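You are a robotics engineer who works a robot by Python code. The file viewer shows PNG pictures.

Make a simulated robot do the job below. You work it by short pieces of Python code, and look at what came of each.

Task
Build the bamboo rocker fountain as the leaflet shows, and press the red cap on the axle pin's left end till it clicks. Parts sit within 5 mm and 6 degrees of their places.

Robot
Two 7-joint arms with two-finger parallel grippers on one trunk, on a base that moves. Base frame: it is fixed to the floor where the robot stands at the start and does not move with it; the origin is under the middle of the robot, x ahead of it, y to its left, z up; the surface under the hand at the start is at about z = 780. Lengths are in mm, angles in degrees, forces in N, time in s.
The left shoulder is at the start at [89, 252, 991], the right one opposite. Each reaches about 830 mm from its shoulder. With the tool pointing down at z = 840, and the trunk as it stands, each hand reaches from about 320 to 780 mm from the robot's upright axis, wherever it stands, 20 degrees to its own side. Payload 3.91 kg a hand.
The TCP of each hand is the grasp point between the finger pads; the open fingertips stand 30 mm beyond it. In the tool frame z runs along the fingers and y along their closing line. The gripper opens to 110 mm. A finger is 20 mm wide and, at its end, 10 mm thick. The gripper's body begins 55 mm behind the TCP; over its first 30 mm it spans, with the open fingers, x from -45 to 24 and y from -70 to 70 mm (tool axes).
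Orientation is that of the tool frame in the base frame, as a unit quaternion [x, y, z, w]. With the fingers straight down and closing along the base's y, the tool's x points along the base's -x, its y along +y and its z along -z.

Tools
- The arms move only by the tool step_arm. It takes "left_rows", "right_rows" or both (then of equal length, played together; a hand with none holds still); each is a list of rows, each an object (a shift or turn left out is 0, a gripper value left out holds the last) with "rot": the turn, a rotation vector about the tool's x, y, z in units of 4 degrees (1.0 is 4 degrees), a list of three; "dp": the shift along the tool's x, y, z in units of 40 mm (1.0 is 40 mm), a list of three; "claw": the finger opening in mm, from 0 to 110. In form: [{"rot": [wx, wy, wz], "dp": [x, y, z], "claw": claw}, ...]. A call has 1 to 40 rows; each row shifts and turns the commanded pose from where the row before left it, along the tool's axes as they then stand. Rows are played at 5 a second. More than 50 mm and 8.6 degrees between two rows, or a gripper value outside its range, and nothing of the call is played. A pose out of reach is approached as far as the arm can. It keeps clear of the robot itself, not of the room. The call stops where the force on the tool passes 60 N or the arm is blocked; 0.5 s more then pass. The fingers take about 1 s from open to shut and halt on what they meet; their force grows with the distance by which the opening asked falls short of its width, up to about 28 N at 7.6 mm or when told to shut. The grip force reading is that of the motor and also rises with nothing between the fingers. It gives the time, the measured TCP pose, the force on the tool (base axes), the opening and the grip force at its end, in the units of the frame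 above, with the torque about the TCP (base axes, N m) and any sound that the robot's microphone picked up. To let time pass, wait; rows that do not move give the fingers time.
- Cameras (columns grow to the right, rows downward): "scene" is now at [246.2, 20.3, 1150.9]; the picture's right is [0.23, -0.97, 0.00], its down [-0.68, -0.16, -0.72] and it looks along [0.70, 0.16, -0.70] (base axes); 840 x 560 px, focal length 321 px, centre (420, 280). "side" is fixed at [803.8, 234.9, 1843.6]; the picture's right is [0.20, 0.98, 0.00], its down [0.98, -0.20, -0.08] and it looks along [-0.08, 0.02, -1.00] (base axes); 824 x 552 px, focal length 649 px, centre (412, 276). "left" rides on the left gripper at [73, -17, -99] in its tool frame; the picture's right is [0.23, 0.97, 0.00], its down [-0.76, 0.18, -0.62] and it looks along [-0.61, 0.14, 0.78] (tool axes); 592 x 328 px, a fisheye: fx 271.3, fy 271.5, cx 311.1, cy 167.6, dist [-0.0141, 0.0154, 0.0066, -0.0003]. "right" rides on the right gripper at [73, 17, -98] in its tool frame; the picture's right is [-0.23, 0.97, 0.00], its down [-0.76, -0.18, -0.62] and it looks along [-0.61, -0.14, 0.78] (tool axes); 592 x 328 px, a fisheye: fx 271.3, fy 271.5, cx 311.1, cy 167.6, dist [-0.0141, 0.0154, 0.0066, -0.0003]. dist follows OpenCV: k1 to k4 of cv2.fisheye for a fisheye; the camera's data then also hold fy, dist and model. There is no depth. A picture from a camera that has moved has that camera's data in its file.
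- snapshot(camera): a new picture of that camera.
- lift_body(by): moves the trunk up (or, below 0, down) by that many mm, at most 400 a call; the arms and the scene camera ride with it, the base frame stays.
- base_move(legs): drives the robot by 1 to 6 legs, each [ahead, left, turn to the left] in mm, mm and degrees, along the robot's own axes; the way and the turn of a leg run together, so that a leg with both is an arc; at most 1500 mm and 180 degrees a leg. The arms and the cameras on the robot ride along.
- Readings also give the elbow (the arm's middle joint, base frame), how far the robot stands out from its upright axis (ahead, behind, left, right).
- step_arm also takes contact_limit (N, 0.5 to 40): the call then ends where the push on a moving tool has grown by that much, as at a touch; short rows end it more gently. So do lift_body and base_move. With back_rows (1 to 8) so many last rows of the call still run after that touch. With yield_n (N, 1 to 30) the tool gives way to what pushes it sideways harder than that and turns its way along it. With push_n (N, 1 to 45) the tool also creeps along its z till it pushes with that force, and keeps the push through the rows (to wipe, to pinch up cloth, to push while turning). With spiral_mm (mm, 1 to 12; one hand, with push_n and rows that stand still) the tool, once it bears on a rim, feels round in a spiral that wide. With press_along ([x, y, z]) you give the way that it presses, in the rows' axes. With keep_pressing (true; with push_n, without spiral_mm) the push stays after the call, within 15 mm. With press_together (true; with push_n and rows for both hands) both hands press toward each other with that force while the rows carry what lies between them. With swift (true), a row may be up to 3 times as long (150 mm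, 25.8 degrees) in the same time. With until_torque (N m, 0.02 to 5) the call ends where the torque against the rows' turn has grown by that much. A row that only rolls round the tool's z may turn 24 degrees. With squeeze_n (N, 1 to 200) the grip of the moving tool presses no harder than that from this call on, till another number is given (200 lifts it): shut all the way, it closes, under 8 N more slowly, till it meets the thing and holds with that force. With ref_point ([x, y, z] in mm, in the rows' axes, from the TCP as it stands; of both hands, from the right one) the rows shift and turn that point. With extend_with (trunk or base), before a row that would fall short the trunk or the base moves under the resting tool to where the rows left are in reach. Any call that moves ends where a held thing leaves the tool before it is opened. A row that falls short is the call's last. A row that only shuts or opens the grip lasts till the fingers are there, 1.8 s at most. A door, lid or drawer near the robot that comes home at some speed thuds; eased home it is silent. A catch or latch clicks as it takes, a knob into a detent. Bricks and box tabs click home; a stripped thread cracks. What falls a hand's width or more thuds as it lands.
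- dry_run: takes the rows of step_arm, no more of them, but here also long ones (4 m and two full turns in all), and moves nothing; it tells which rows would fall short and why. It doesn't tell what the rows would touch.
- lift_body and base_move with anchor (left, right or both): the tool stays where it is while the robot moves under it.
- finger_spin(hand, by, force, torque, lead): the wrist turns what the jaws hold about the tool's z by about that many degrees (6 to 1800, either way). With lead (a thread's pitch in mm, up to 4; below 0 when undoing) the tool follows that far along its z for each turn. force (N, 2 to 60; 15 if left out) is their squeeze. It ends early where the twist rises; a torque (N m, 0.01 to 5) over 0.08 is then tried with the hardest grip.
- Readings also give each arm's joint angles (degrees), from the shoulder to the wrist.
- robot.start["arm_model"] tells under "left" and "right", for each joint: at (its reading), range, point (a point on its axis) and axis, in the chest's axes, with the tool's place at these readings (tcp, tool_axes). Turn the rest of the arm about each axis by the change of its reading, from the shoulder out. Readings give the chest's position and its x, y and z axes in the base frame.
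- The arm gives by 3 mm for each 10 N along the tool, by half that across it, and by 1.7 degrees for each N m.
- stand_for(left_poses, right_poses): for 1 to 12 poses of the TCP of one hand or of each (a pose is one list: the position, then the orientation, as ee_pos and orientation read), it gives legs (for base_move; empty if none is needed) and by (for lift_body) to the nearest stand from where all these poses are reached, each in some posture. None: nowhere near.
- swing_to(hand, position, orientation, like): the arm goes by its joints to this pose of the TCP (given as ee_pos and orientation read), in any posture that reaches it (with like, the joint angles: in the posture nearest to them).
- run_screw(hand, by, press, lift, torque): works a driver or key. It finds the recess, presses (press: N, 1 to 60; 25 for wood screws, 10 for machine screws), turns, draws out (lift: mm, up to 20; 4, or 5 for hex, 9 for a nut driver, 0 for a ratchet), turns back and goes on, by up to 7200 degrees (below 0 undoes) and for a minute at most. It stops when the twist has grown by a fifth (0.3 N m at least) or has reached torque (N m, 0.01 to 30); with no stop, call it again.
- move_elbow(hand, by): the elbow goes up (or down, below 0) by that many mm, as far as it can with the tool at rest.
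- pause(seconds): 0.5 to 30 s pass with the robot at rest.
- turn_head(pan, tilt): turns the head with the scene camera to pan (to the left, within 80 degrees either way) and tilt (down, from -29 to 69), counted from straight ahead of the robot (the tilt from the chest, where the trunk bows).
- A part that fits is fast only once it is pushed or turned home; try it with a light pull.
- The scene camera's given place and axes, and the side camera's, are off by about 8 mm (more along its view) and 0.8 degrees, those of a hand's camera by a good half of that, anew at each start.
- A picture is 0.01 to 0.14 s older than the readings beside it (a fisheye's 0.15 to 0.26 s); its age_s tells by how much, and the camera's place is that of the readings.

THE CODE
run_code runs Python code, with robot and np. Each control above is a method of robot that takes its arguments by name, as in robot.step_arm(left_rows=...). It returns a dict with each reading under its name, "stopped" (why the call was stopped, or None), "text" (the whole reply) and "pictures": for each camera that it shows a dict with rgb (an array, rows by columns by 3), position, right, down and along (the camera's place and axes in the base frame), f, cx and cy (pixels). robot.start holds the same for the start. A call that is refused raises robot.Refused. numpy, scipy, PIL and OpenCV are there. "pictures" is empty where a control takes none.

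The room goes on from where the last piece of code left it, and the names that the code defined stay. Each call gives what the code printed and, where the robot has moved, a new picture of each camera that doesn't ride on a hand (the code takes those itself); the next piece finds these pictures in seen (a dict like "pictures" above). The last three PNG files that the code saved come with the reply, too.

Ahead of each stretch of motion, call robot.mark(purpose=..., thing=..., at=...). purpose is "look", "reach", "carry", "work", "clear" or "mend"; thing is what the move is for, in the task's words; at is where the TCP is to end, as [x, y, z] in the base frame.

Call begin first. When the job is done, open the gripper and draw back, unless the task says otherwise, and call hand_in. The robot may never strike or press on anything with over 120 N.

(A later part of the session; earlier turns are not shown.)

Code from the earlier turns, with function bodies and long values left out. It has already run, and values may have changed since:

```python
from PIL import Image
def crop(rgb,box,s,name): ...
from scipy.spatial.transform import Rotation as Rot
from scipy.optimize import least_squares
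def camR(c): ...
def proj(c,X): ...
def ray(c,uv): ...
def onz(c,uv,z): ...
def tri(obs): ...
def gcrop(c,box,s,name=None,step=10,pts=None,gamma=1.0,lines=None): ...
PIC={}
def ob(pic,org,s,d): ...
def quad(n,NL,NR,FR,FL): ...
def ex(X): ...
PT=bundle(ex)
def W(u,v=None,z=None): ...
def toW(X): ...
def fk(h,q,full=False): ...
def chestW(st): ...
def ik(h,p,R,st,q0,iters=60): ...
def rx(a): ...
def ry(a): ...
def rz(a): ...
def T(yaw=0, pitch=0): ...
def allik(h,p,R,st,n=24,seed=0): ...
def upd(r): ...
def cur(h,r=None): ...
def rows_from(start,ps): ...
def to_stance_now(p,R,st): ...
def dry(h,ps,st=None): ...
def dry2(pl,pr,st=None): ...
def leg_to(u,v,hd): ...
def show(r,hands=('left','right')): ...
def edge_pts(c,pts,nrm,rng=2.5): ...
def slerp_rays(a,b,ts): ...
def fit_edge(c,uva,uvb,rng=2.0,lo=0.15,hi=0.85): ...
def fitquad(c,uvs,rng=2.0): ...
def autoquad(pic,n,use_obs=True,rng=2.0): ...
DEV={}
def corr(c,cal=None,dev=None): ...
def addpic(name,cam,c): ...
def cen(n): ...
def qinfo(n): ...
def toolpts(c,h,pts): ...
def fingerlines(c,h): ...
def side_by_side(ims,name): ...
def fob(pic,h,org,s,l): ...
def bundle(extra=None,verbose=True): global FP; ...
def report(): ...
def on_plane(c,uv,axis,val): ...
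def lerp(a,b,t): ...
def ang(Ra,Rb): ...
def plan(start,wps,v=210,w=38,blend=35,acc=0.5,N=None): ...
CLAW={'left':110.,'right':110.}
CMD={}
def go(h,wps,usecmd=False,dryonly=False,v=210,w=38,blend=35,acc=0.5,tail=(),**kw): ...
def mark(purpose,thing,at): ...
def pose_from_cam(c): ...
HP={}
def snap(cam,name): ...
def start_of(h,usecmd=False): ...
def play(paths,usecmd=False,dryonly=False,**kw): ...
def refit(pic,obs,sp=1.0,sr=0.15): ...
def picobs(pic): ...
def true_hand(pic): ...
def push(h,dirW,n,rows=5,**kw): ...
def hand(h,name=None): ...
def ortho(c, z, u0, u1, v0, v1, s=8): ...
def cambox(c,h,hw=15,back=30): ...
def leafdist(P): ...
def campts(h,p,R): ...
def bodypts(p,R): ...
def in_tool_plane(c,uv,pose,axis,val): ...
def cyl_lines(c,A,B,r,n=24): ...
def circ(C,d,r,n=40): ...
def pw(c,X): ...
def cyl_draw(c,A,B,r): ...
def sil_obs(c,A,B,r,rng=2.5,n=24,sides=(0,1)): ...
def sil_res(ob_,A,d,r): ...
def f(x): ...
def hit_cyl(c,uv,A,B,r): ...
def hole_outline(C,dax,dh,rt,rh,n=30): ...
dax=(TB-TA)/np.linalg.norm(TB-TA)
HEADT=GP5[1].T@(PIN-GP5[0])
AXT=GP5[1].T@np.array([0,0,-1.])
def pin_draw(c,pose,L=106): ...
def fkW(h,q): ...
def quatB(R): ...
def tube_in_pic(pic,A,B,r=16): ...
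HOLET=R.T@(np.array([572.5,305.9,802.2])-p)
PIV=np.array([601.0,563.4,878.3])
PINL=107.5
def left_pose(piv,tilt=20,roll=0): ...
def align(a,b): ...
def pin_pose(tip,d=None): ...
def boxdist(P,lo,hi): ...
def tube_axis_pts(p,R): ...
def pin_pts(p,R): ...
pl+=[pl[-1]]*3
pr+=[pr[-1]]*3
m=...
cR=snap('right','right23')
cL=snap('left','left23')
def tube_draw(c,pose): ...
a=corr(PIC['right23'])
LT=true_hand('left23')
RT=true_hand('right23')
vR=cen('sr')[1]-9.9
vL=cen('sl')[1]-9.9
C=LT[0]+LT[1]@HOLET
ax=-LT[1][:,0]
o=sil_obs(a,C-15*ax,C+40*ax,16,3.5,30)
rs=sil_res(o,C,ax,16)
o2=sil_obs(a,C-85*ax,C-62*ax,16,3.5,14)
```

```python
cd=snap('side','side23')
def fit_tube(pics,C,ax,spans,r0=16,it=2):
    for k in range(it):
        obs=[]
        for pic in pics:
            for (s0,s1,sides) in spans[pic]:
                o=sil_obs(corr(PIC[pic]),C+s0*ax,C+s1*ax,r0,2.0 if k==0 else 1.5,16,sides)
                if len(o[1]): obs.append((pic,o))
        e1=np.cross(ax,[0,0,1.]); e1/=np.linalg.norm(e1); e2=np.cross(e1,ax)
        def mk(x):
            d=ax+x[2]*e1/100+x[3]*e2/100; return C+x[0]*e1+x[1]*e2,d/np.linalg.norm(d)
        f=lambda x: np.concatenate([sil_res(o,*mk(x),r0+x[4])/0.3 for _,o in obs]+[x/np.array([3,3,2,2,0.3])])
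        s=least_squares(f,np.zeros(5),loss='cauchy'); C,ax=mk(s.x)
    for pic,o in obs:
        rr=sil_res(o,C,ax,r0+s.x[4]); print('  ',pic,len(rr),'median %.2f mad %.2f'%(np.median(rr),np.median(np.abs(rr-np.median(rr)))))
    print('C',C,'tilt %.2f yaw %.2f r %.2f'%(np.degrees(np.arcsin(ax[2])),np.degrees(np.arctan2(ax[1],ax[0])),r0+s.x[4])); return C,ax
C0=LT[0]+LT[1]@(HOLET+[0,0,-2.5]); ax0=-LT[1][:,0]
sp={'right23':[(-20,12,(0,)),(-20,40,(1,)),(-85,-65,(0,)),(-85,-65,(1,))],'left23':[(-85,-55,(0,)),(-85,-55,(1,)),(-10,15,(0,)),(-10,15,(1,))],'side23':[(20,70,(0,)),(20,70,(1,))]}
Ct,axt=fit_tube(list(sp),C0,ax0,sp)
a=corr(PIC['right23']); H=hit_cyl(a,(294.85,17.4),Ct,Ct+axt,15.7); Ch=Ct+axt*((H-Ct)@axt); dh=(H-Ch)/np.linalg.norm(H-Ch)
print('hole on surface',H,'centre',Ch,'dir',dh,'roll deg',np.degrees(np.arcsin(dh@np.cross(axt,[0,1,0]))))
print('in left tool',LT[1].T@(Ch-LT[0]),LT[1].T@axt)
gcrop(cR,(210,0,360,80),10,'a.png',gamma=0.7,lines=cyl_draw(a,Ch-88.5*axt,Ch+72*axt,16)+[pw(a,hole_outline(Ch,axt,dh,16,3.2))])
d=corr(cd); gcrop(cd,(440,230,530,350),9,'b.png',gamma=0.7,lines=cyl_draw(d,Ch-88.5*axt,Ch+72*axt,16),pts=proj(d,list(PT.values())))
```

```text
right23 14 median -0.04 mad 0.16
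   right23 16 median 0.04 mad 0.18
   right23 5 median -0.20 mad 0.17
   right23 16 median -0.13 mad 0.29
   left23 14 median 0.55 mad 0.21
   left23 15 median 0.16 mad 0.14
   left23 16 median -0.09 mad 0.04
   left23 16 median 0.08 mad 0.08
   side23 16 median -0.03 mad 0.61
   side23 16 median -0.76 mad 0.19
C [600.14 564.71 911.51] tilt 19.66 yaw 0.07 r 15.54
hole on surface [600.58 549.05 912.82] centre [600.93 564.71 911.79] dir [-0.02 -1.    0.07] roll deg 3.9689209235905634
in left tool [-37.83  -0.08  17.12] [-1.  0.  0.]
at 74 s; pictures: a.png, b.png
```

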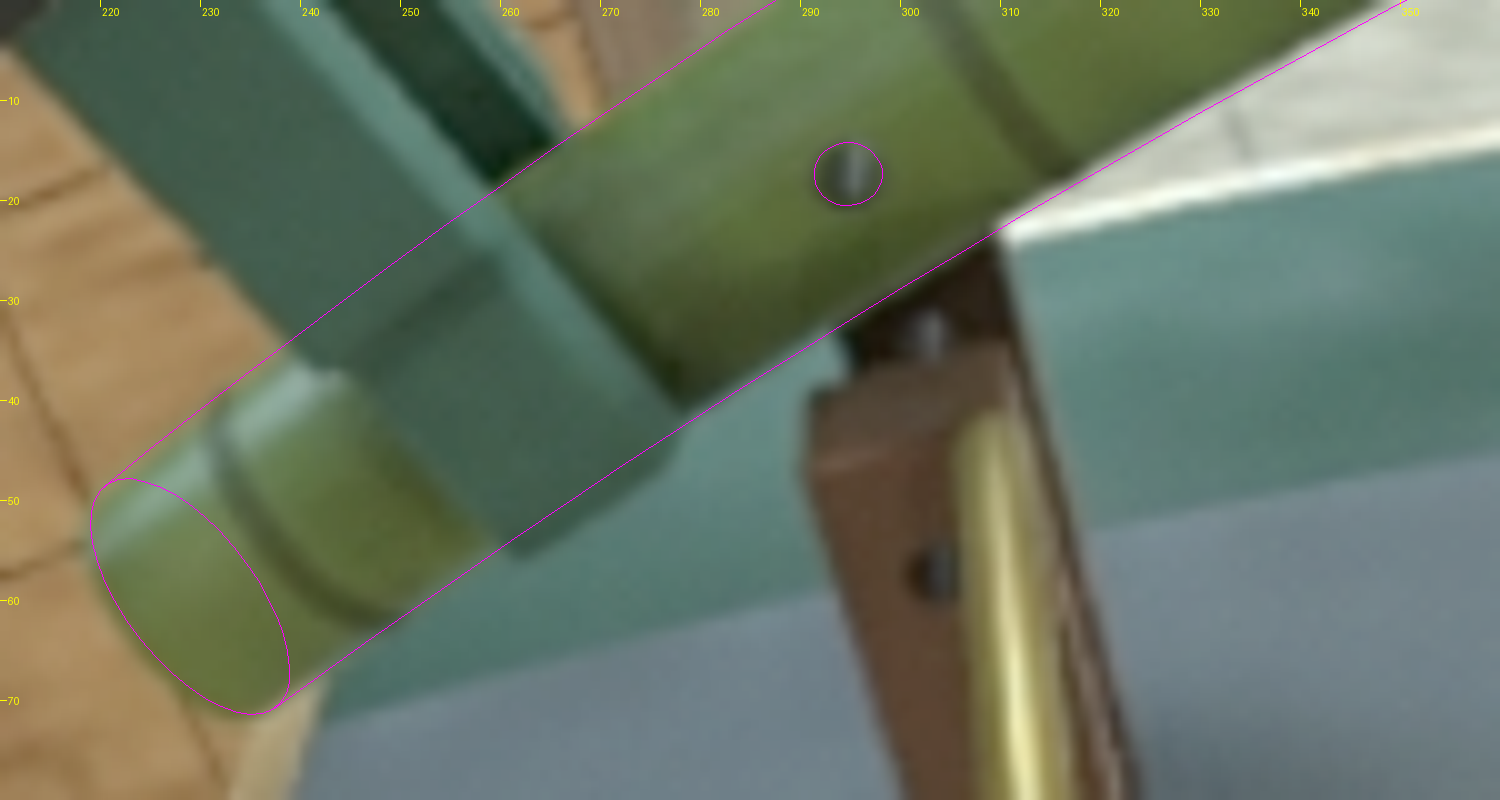

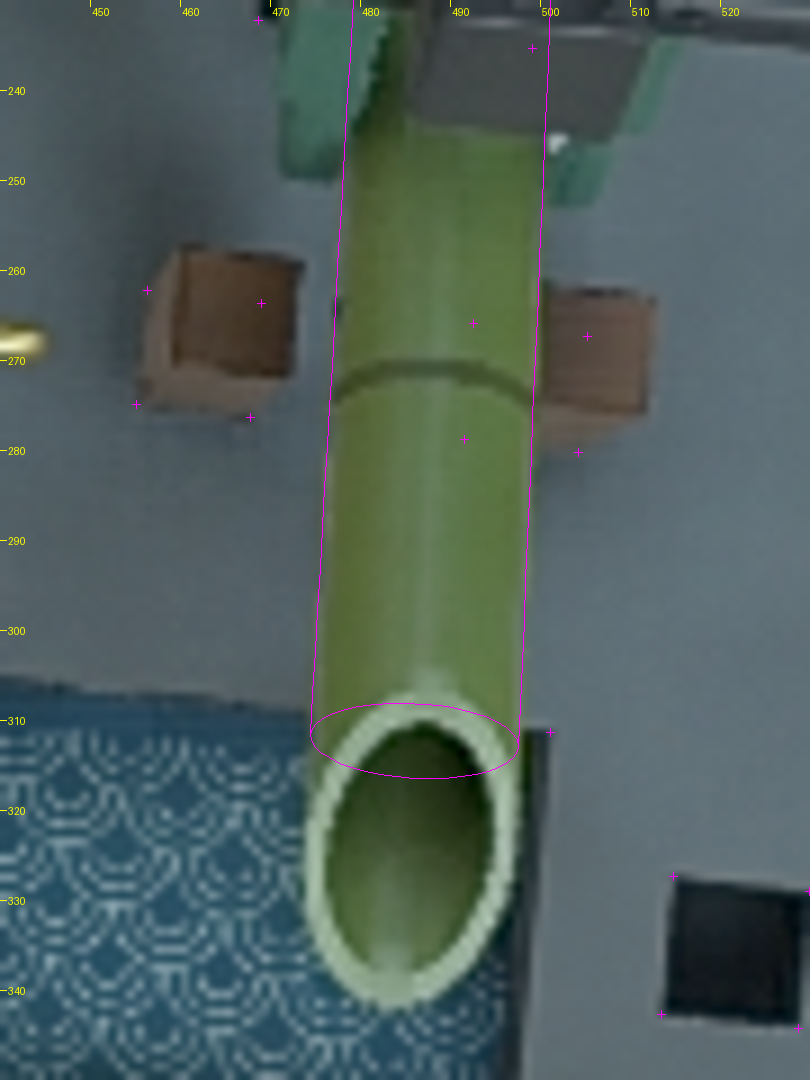

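```python
def mouth(C,ax,s0,k,roll,r,n=48,phis=None):
    side=np.cross([0,0,1.],ax); side/=np.linalg.norm(side); up=np.cross(ax,side); ph=np.linspace(0,2*np.pi,n,endpoint=False) if phis is None else phis
    # roll>0: right side (-side) up, so the top leans toward +side
    return C+(s0-r*k*np.cos(ph-np.radians(roll)))[:,None]*ax+r*(np.cos(ph)[:,None]*up+np.sin(ph)[:,None]*side)
def fit_mouth(pics,C,ax,x0,draw=None):
    x=np.array(list(x0)+[0,0]*len(pics),float)
    for it in range(3):
        obs=[]
        for j,pic in enumerate(pics):
            c=corr(PIC[pic]); pts=pw(c,mouth(C,ax,x[0],x[1],x[2],x[3]))+x[4+2*j:6+2*j]; tg=np.roll(pts,-1,0)-np.roll(pts,1,0); tg/=np.linalg.norm(tg,axis=1)[:,None]
            e=edge_pts(c,pts,np.stack([-tg[:,1],tg[:,0]],1),1.2 if it==0 else 0.8); obs.append((c,np.array([p for p,g in e])))
        def f(x):
            r=[]
            for j,(c,E) in enumerate(obs):
                M=pw(c,mouth(C,ax,x[0],x[1],x[2],x[3],200))+x[4+2*j:6+2*j]; i=np.argmin(np.linalg.norm(E[:,None]-M[None],axis=2),1); t=np.roll(M,-1,0)[i]-np.roll(M,1,0)[i]; t/=np.linalg.norm(t,axis=1)[:,None]
                r.append(((E-M[i])[:,0]*t[:,1]-(E-M[i])[:,1]*t[:,0])/0.2)
            return np.concatenate(r+[x[4:]/0.7])
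        s=least_squares(f,x,loss='cauchy',diff_step=None); x=s.x
    sd=np.sqrt(np.diag(np.linalg.inv(s.jac.T@s.jac))); print(pics,'s0,k,roll,ri',x,'sd roll %.1f'%sd[2],'med res px %.2f'%(0.2*np.median(np.abs(s.fun))))
    if draw:
        ims=[]
        for j,(c,E) in enumerate(obs):
            M=pw(c,mouth(C,ax,x[0],x[1],x[2],x[3]))+x[4+2*j:6+2*j]; m=M.mean(0).astype(int); ims.append(gcrop(c,(m[0]-22,m[1]-22,m[0]+22,m[1]+22),14,gamma=0.7,lines=[np.vstack([M,M[:1]])],pts=E))
        side_by_side(ims,draw)
    return x
fit_mouth(['side23'],Ch,axt,[87,1.19,0,12.3])
fit_mouth(['scene23'],Ch,axt,[87,1.19,0,12.3])
fit_mouth(['side23','scene23'],Ch,axt,[87,1.19,0,12.3],'a.png')
Cc2=np.array([572.6,306.0,803.4])
fit_mouth(['side0','scene0'],Cc2,dax,[87,1.19,0,12.3],'b.png')
```

```text
['side23'] s0,k,roll,ri [87.69  1.12 -2.85 12.33  0.55  0.02] sd roll 1.7 med res px 0.13
['scene23'] s0,k,roll,ri [87.25  1.04 -2.49 12.65 -0.14 -0.  ] sd roll 0.7 med res px 0.15
['side23', 'scene23'] s0,k,roll,ri [87.68  1.08 -3.26 12.6   0.47  0.04 -0.22  0.14] sd roll 0.6 med res px 0.19
['side0', 'scene0'] s0,k,roll,ri [90.27  1.27  1.99 12.56  0.03 -0.07  0.17  0.14] sd roll 0.5 med res px 0.06
at 74 s; pictures: a.png, b.png
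```

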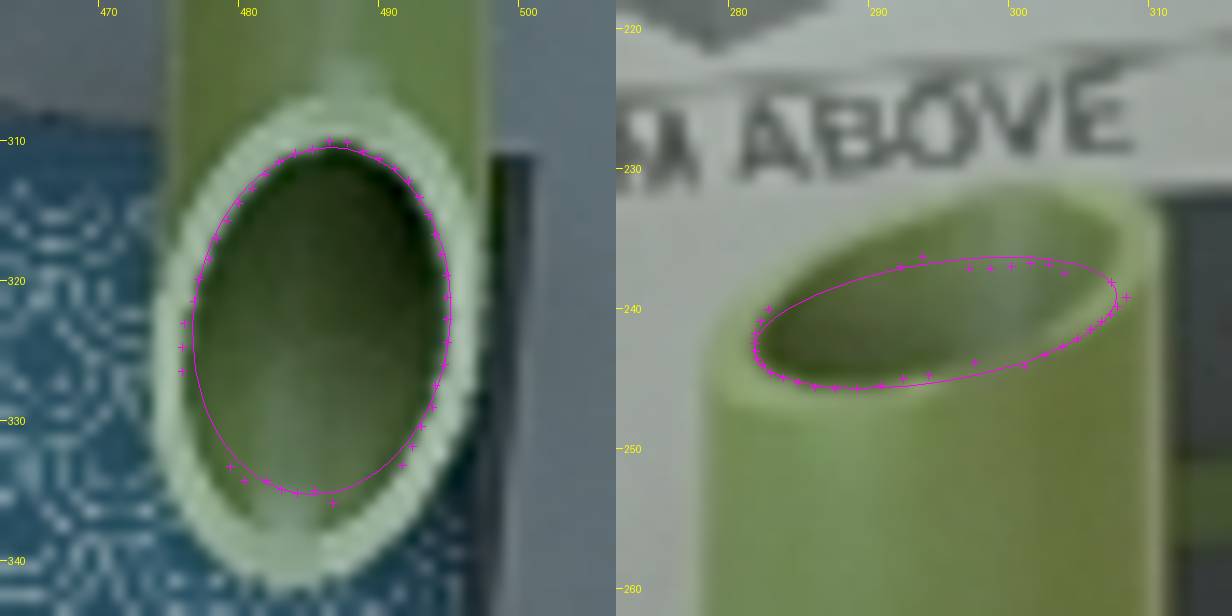

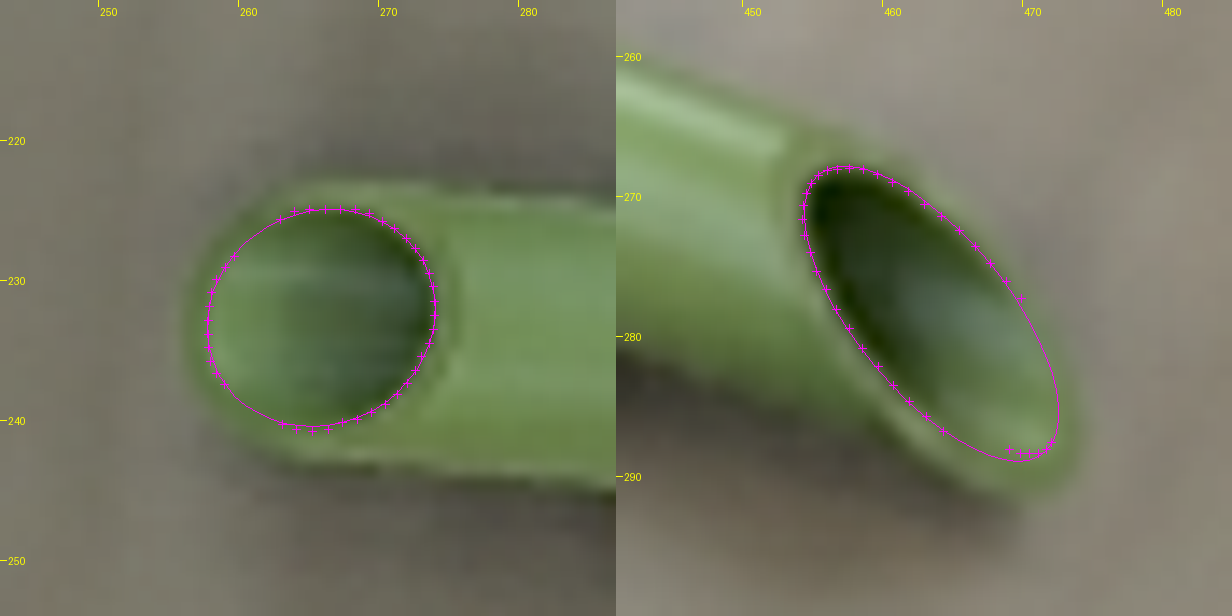

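```python
fit_mouth(['side23'],Ch,axt,[91,1.35,2,12.4])
fit_mouth(['scene23'],Ch,axt,[91,1.35,2,12.4])
fit_mouth(['side23','scene23'],Ch,axt,[91,1.35,2,12.4],'a.png')
fit_mouth(['side23'],Ch,axt,[91,1.35,2,15.8])
for ps_ in (['side0'],['side10'],['scene0'],['scene1'],['scene16']): fit_mouth(ps_,Cc2,dax,[90.5,1.3,2,12.4])
```

```text
['side23'] s0,k,roll,ri [89.85  1.25  2.5  12.79  0.09  0.  ] sd roll 0.6 med res px 0.07
['scene23'] s0,k,roll,ri [90.33  1.28  2.29 12.6  -0.18 -0.  ] sd roll 0.4 med res px 0.06
['side23', 'scene23'] s0,k,roll,ri [90.19  1.28  2.34 12.66  0.11 -0.23 -0.18 -0.11] sd roll 0.3 med res px 0.06
['side23'] s0,k,roll,ri [89.79  1.26  2.08 16.01  0.16  0.01] sd roll 0.5 med res px 0.06
['side0'] s0,k,roll,ri [90.28  1.25  1.85 12.85  0.   -0.02] sd roll 0.6 med res px 0.06
['side10'] s0,k,roll,ri [92.07  1.41 11.25 11.25  0.01 -0.1 ] sd roll 1.1 med res px 0.17
['scene0'] s0,k,roll,ri [90.64  1.32  0.19 12.14  0.02 -0.04] sd roll 0.8 med res px 0.05
['scene1'] s0,k,roll,ri [90.15  1.26  2.11 12.52  0.05  0.46] sd roll 0.6 med res px 0.10
['scene16'] s0,k,roll,ri [89.95  1.25  2.82 12.55  0.03  0.23] sd roll 0.5 med res px 0.07
at 74 s; pictures: a.png
```

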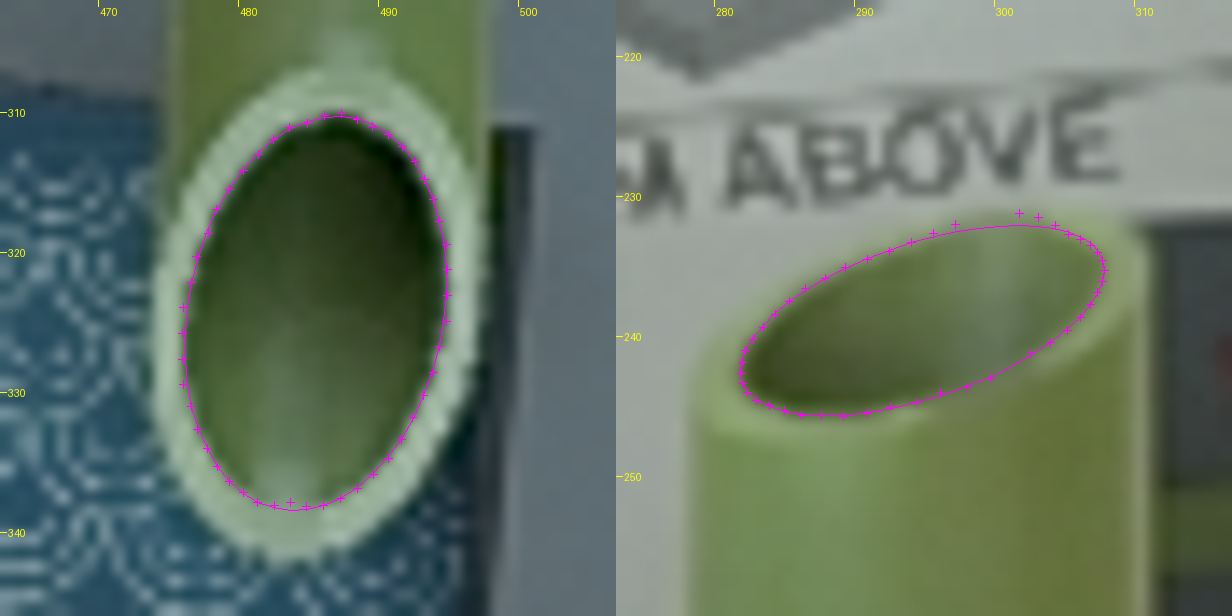

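```python
def fit_rod(pics,A,d,s0,s1,r0,it=2):
    for k in range(it):
        obs=[(pic,sil_obs(corr(PIC[pic]),A+s0*d,A+s1*d,r0,1.5 if k==0 else 1.0,20)) for pic in pics]
        e1=np.cross(d,[0,0,1.]); e1/=np.linalg.norm(e1); e2=np.cross(e1,d)
        def mk(x):
            dd=d+x[2]*e1/100+x[3]*e2/100; return A+x[0]*e1+x[1]*e2,dd/np.linalg.norm(dd)
        f=lambda x: np.concatenate([sil_res(o,*mk(x),r0+x[4+j])/0.25 for j,(_,o) in enumerate(obs)]+[x[:4]/np.array([2,2,2,2]),x[4:]/0.4])
        s=least_squares(f,np.zeros(4+len(pics)),loss='cauchy'); A,d=mk(s.x)
    print('rod',A,d.round(4).tolist(),'r',r0+s.x[4:],[len(o[1]) for _,o in obs]); return A,d
autoquad('scene23','pond') if False else None
gcrop(PIC['scene23'],(270,270,480,490),5,'b.png',gamma=0.7,pts=proj(corr(PIC['scene23']),list(PT.values())))
HT=HEADT+[0,0,-1.4]; tip0=RT[0]+RT[1]@(HT+PINL*AXT); d0=RT[1]@AXT; print(tip0,d0)
for pics in (['right23','left23'],['right23','scene23'],['right23','left23','scene23','side23']):
    A,d=fit_rod(pics,tip0,d0,-72,-4,2.5)
ims=[]
for k,box,s in [('right23',(295,30,335,110),10),('left23',(170,155,215,190),10),('scene23',(350,295,395,325),10)]:
    c=corr(PIC[k]); ims.append(gcrop(c,box,s,gamma=0.7,lines=cyl_draw(c,A-92*d,A,2.5)))
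side_by_side(ims,'a.png')
```

```text
[610.1  502.09 902.45] [-0.  1. -0.]
rod [611.07 502.09 901.69] [0.0039, 1.0, -0.0037] r [2.25 2.92] [18, 27]
rod [611.14 502.1  902.61] [0.0019, 1.0, -0.0005] r [2.17 2.06] [19, 39]
rod [610.39 502.09 903.53] [-0.0008, 1.0, 0.0025] r [2.85 1.86 2.06 2.13] [13, 20, 39, 39]
at 74 s; pictures: b.png, a.png
```

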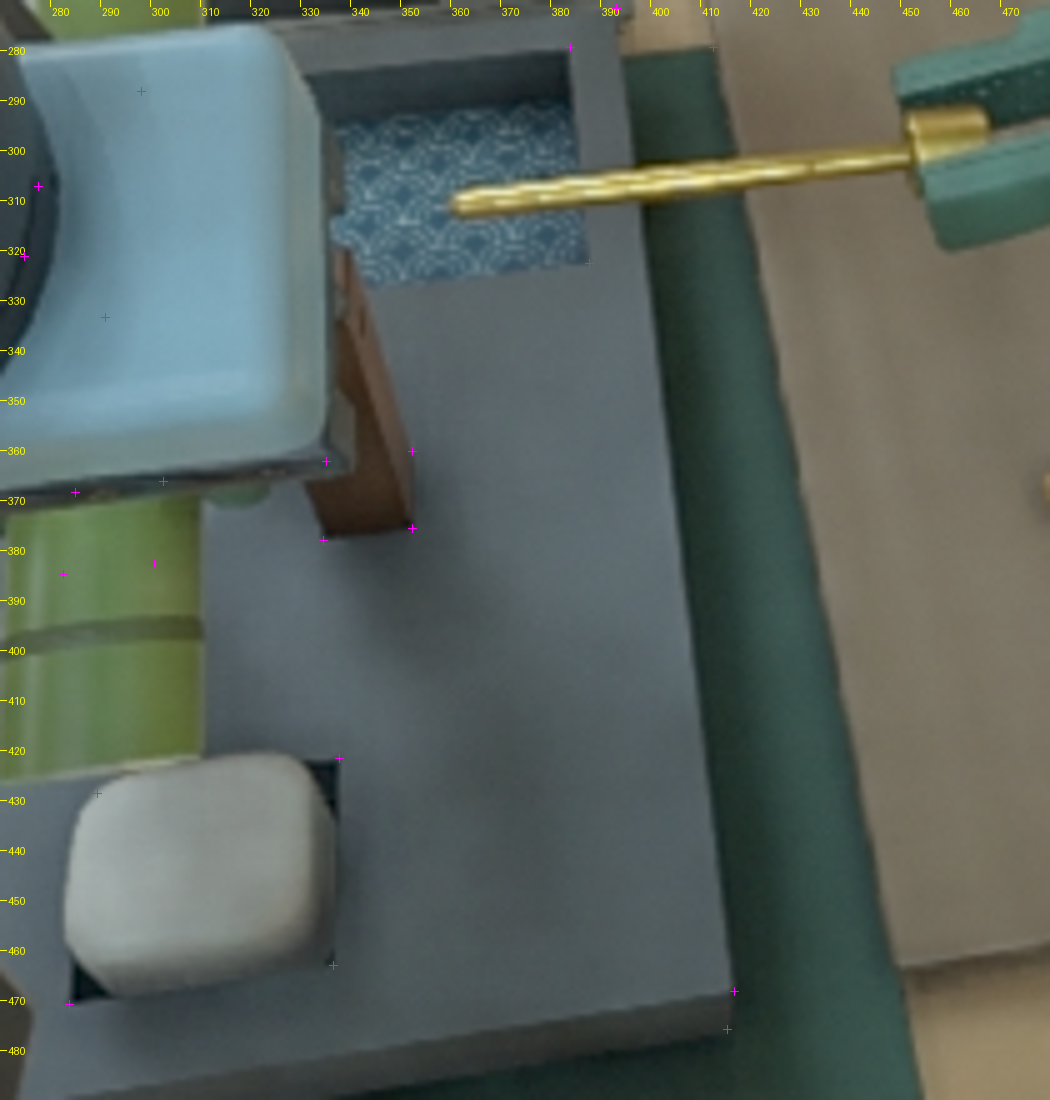

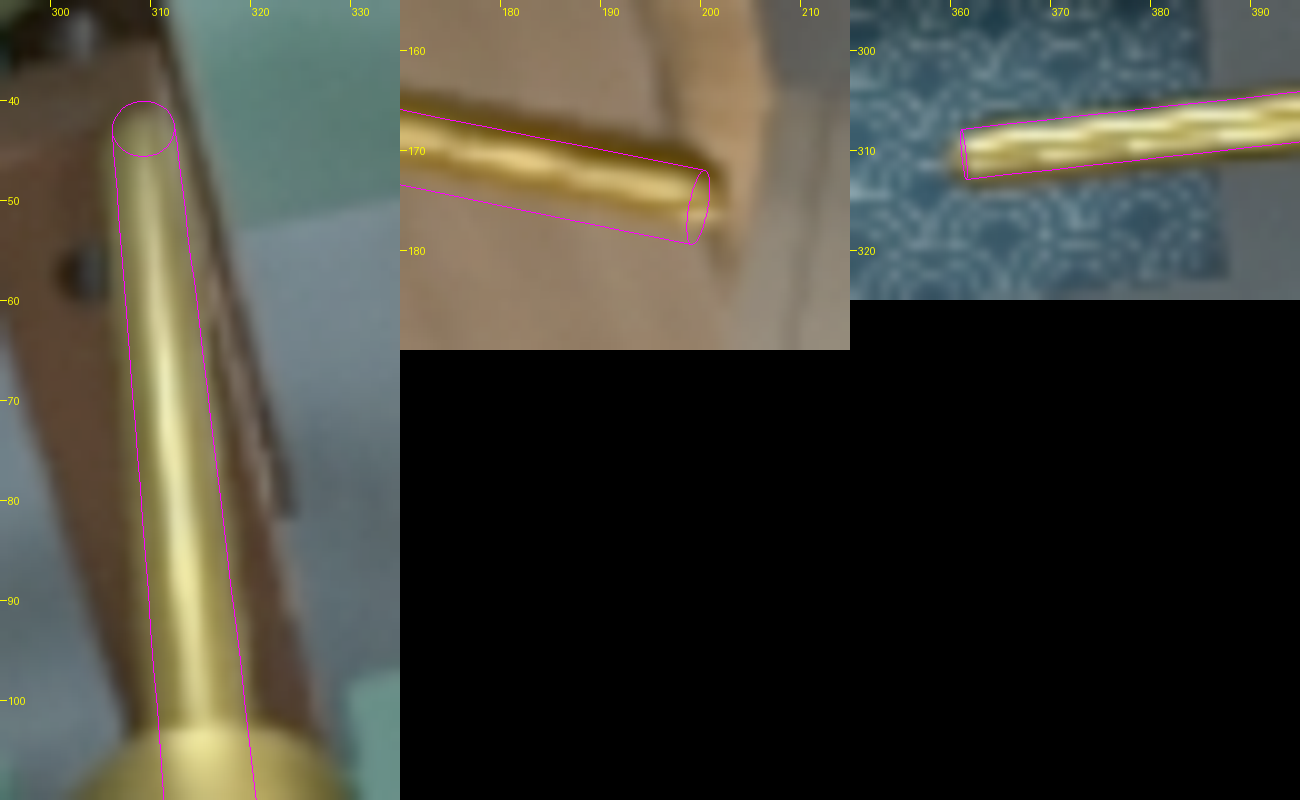

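```python
ob('scene23',(270,270),5,{'pkFR':(338,760),'pkNL':(71,1002),'pondNR':(589,262),'pondFR':(570,49),'baseNR':(733,990),'srNL':(323,538),'srNR':(413,528)})
refit('scene23',picobs('scene23'),0.6,0.12)
X,e=tri([(corr(PIC['right23']),(309.25,43.3)),(corr(PIC['left23']),(201.8,174.2)),(corr(PIC['scene23']),(360.0,310.7))]); print(toW(X),e)
TIPT=RT[1].T@(toW(X)-RT[0]); print('tip in tool',TIPT,'model',HT+PINL*AXT)
ims=[]
for k,box,s in [('right23',(295,30,335,150),8),('left23',(70,135,215,190),6),('scene23',(350,285,475,325),6)]:
    c=corr(PIC[k]); A=toW(X); ims.append(gcrop(c,box,s,gamma=0.7,lines=cyl_draw(c,A-93.5*d0,A,2.5)+cyl_draw(c,A-108.5*d0,A-93.5*d0,8.7)))
side_by_side(ims,'a.png')
```

```text
scene23 dev W [-0.26 -0.1   0.33] rot [-0.01 -0.   -0.02] rms px 0.22452135424552644
[610.28 503.36 902.62] [array([ 0.2, -0. ]), array([0.1, 0.6]), array([0.2, 0.5])]
tip in tool [ 20.75   0.52 122.11] model [ 20.31   0.33 120.91]
at 74 s; pictures: a.png
```

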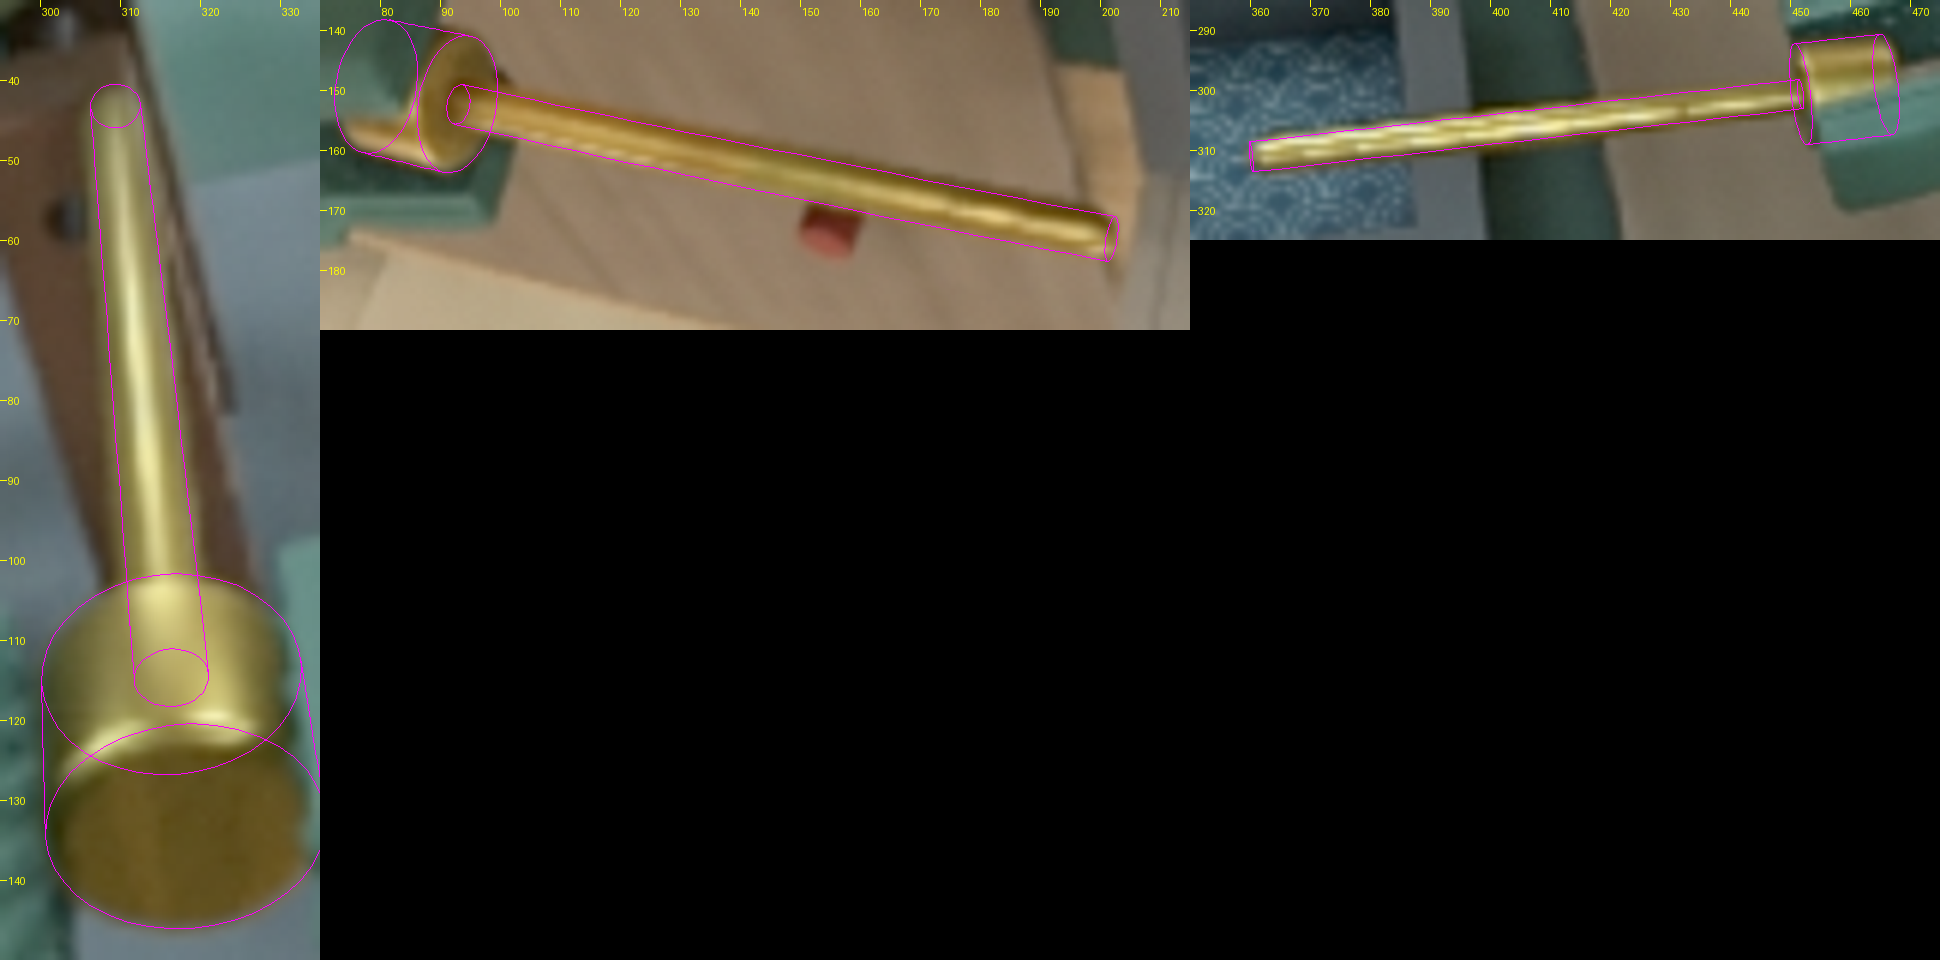

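```python
TIPT=np.array([20.6,0.4,122.0]); PINL=108.5; HEADT=TIPT-PINL*AXT
HOLET=LT[1].T@(np.array([600.8,564.7,912.0])-LT[0]); AXTUBE=LT[1].T@axt
sideW=np.cross([0,0,1.],axt); sideW/=np.linalg.norm(sideW); HDT=LT[1].T@(Rot.from_rotvec(-np.radians(2.5)*axt).as_matrix()@sideW)  # hole axis, toward the left
print(HOLET,AXTUBE,HDT,LT[1]@HDT)
YB=-0.15; VD=rz(YB)@np.array([0,1.,0]); PIV=np.array([600.55,563.7,880.3])
def left_pose(piv,tilt=20):
    a=rz(YB)@np.array([np.cos(np.radians(tilt)),0,np.sin(np.radians(tilt))])
    R=Rot.align_vectors([VD,a],[HDT,AXTUBE])[0].as_matrix(); return np.array(piv,float)-R@HOLET,R
def axis_pt(v): return PIV+VD*(v-PIV[1])
OVR={}
def start_of(h,usecmd=False):
    if h in OVR: p,R=OVR[h]
    elif usecmd and h in CMD: p,R=CMD[h]
    else: hand(h); p,R=HP[h]
    return (p,R,CLAW[h])
OVR={'left':LT,'right':RT}
LP2=left_pose(PIV); RP2=pin_pose(axis_pt(519)); print(LP2[0],RP2[0])
mid=left_pose(PIV+[0,0,22])
pl=plan(start_of('left'),[(*mid,0,4),(*LP2,0)],v=35,acc=0.4); pr=plan(start_of('right'),[(*pin_pose(axis_pt(511)),0,5),(*RP2,0)],v=35,acc=0.4,N=len(pl))
pl+=[pl[-1]]*3; pr+=[pr[-1]]*3
mark('carry','bamboo tube',LP2[0])
r=play({'left':pl,'right':pr}); OVR={}
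cR=snap('right','right24'); cL=snap('left','left24'); cs=snap('scene','scene24')
gcrop(cR,(200,0,500,200),5,'a.png',gamma=0.7,pts=proj(corr(cR),list(PT.values())))
gcrop(cL,(70,0,500,240),3.6,'b.png',gamma=0.7,pts=proj(corr(cL),list(PT.values())))
```

```text
[-37.78  -0.1   16.88] [-1.  0.  0.] [0.01 1.   0.04] [ 0.01  1.   -0.04]
[559.27 563.4  883.1 ] [600.11 395.4  885.82]
left n 10 at [559.42 563.38 883.99] err [ 0.15 -0.01  0.89] rot [-0.16  0.05  0.03] reading-cam [ 0.17  0.23 -0.29]
right n 10 at [600.38 395.2  885.14] err [ 0.27 -0.19 -0.68] rot [-0.15 -0.08 -0.16] reading-cam [ 0.48 -1.93 -0.44]
t 76.3 stopped: None
left W [559.59 563.62 883.7 ] z [0.345, 0.039, -0.938] y [-0.008, 0.999, 0.038] F [-0.3  0.1 -0.9] Tq [ 0.01 -0.01 -0.01] w 30.9 gf 27.6 
   q [146.7, 25.1, -95.7, 132.0, 87.2, -87.1, 105.0] elbow [ 533.  859. 1103.]
right W [600.86 393.28 884.7 ] z [0.002, 0.977, -0.213] y [1.0, -0.002, 0.001] F [ 0.4 -0.2 -0.8] Tq [-0.01 -0.03  0.01] w 16.6 gf 27.7 
   q [108.5, 64.0, -83.6, 124.7, -31.3, 28.5, -74.1] elbow [432. -50. 949.]
   left joints allow a turn about the tool's z of [270.0, -60.0]
   right joints allow a turn about the tool's z of [310.0, -130.0]
at 76 s; pictures: scene, side, a.png, b.png
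```

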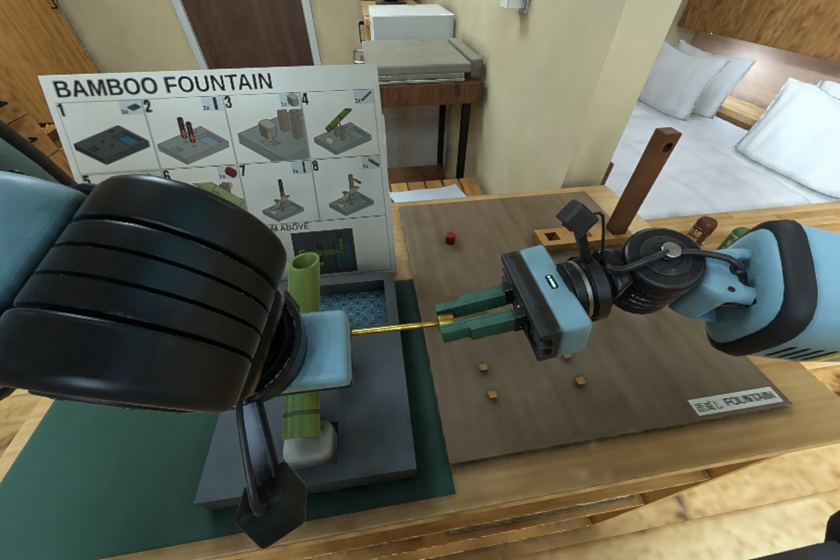

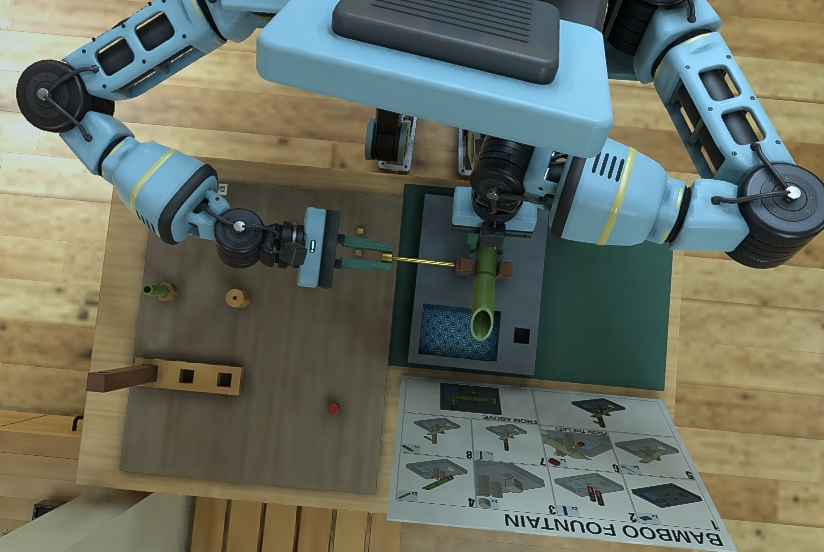

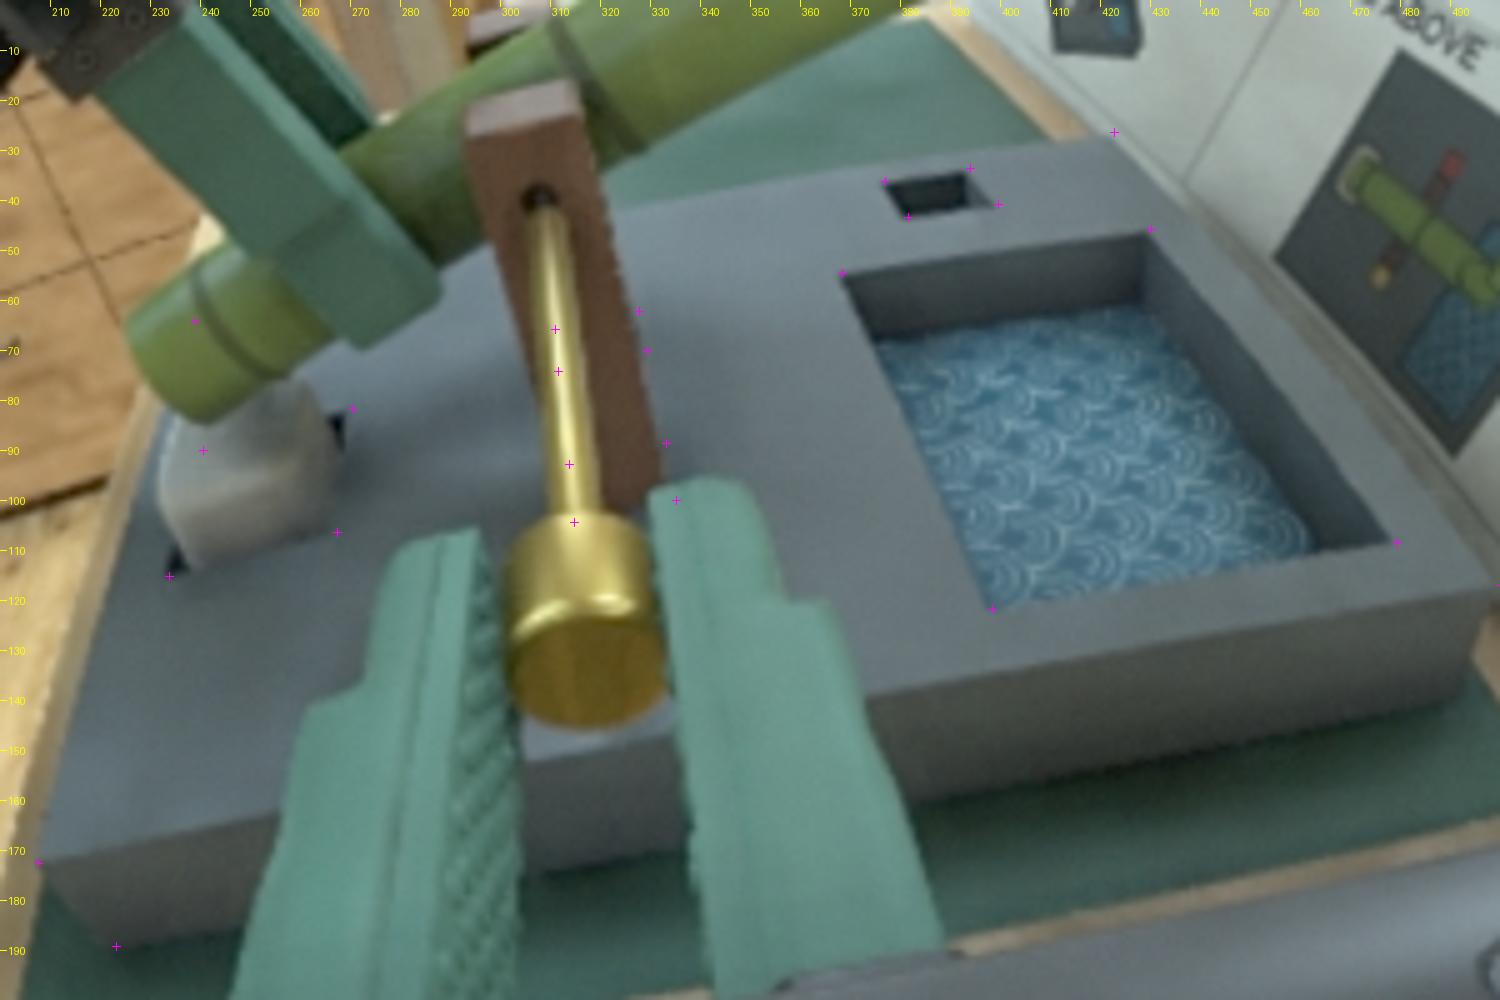

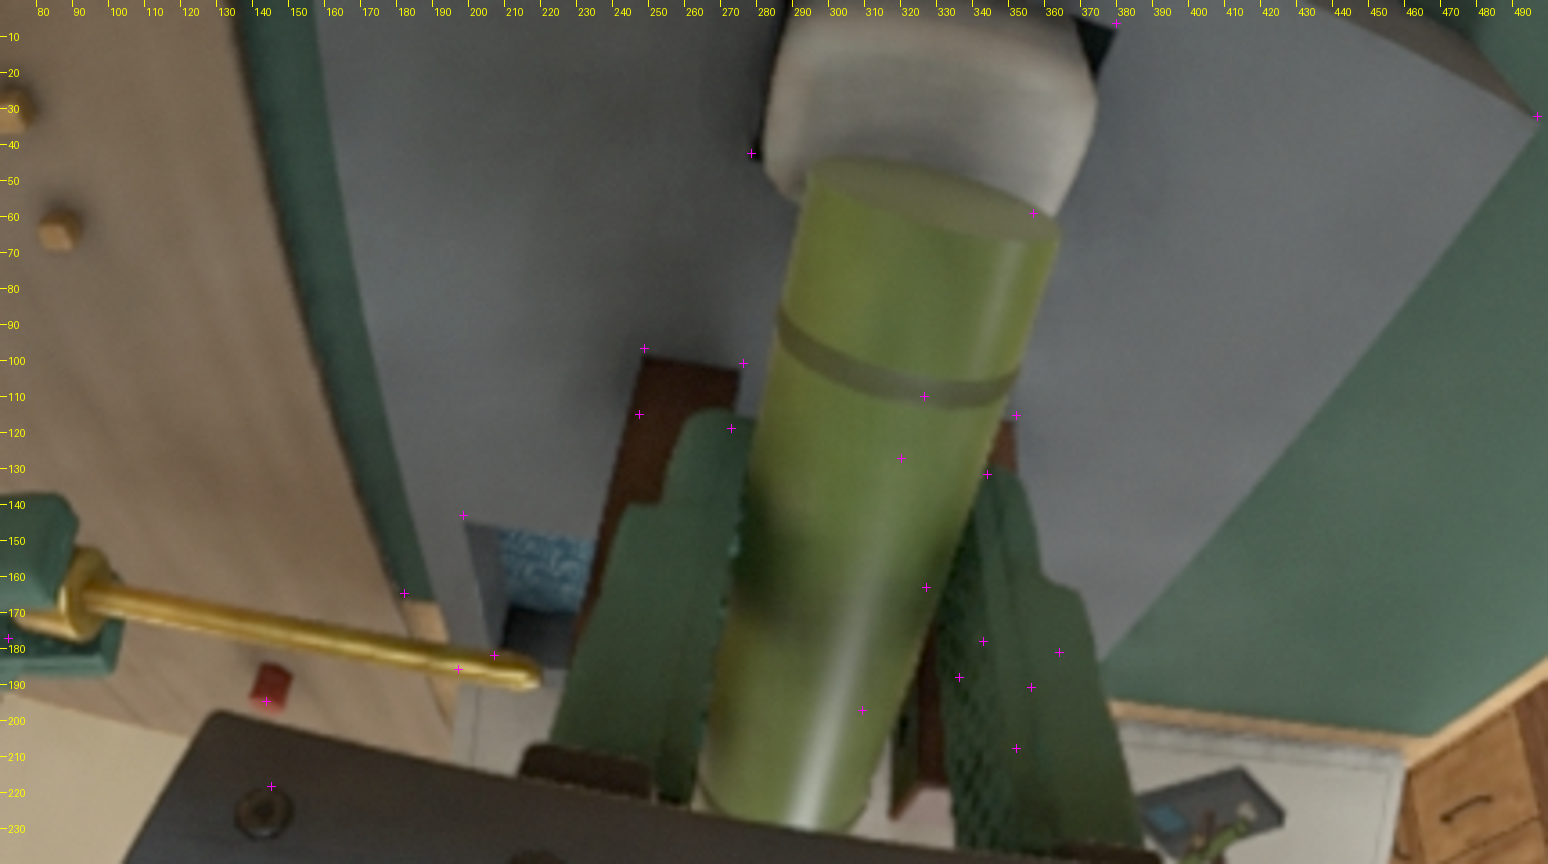

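```python
autoquad('right24','pond',rng=2.0); autoquad('right24','st',rng=2.0)
ob('right24',(200,0),5,{'baseNR':(38,864),'pkFL':(346,412),'pkNR':(165,575)})
ob('left24',(70,0),3.6,{'baseNL':(1538,121),'srNR':(641,354),'srNL':(741,369),'pondNR':(464,521),'pkFR':(751,160),'pkNL':(1117,31),'slNL':(1016,421)})
refit('right24',picobs('right24'),0.6,0.12); refit('left24',picobs('left24'),0.6,0.12)
LT=true_hand('left24'); RT=true_hand('right24'); a=corr(PIC['right24'])
tip=RT[0]+RT[1]@TIPT; print('tip',tip,'dir',(RT[1]@AXT).round(4).tolist())
Cm=LT[0]+LT[1]@HOLET; axm=LT[1]@AXTUBE; print('tube hole by left hand',Cm,(LT[1]@HDT).round(4).tolist())
sp={'right24':[(-22,-10,(0,)),(14,70,(1,)),(-85,-65,(0,)),(-85,-65,(1,)),(-24,-14,(1,))],'left24':[(-85,-55,(0,)),(-85,-55,(1,)),(-10,15,(0,)),(-10,15,(1,))]}
Ct2,axt2=fit_tube(list(sp),Cm,axm,sp,15.7)
def ringdraw(c,C,ax): return [pw(c,circ(C+s*ax,ax,16)) for s in (15.5,19,-67.5,-71)]
i1=gcrop(cR,(285,0,345,60),14,gamma=0.55,step=5,lines=[pw(a,circ(axis_pt(524.8),VD,3.2))]+ringdraw(a,Cm,axm)[:2]+[pw(a,l) for l in cyl_lines(a,Cm-50*axm,Cm+60*axm,16)])
a3=corr(PIC['right23']); C3_=np.array([600.8,564.7,912.0])
i2=gcrop(PIC['right23'],(275,0,335,60),14,gamma=0.55,step=5,lines=ringdraw(a3,C3_,axt)[:2]+[pw(a3,l) for l in cyl_lines(a3,C3_-50*axt,C3_+60*axt,16)])
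side_by_side([i1,i2],'a.png')
```

```text
right24 pond [[-1.1, 0.3], [-1.5, -0.2], [-0.7, 0.0], [-0.8, 0.6]]
right24 st [[-1.2, 0.4], [-1.0, 0.3], [-0.3, 0.4], [-1.4, 0.7]]
right24 dev W [ 0.32 -0.54  0.09] rot [0.09 0.12 0.02] rms px 0.341684971140409
left24 dev W [-0.41 -0.05 -0.94] rot [0.07 0.02 0.04] rms px 0.2481655163031877
tip [601.92 518.38 879.57] dir [0.0074, 1.0, -0.0016]
tube hole by left hand [600.2  563.66 880.03] [0.0022, 1.0, -0.0024]
   right24 16 median -0.22 mad 0.10
   right24 16 median -0.05 mad 0.03
   right24 16 median -0.05 mad 0.08
   right24 16 median -0.17 mad 0.22
   right24 15 median -0.06 mad 0.10
   left24 15 median 0.37 mad 0.12
   left24 15 median 0.19 mad 0.15
   left24 14 median 0.18 mad 0.22
   left24 16 median 0.10 mad 0.15
C [600.41 564.01 879.46] tilt 20.03 yaw -0.01 r 15.68
at 76 s; pictures: a.png
```

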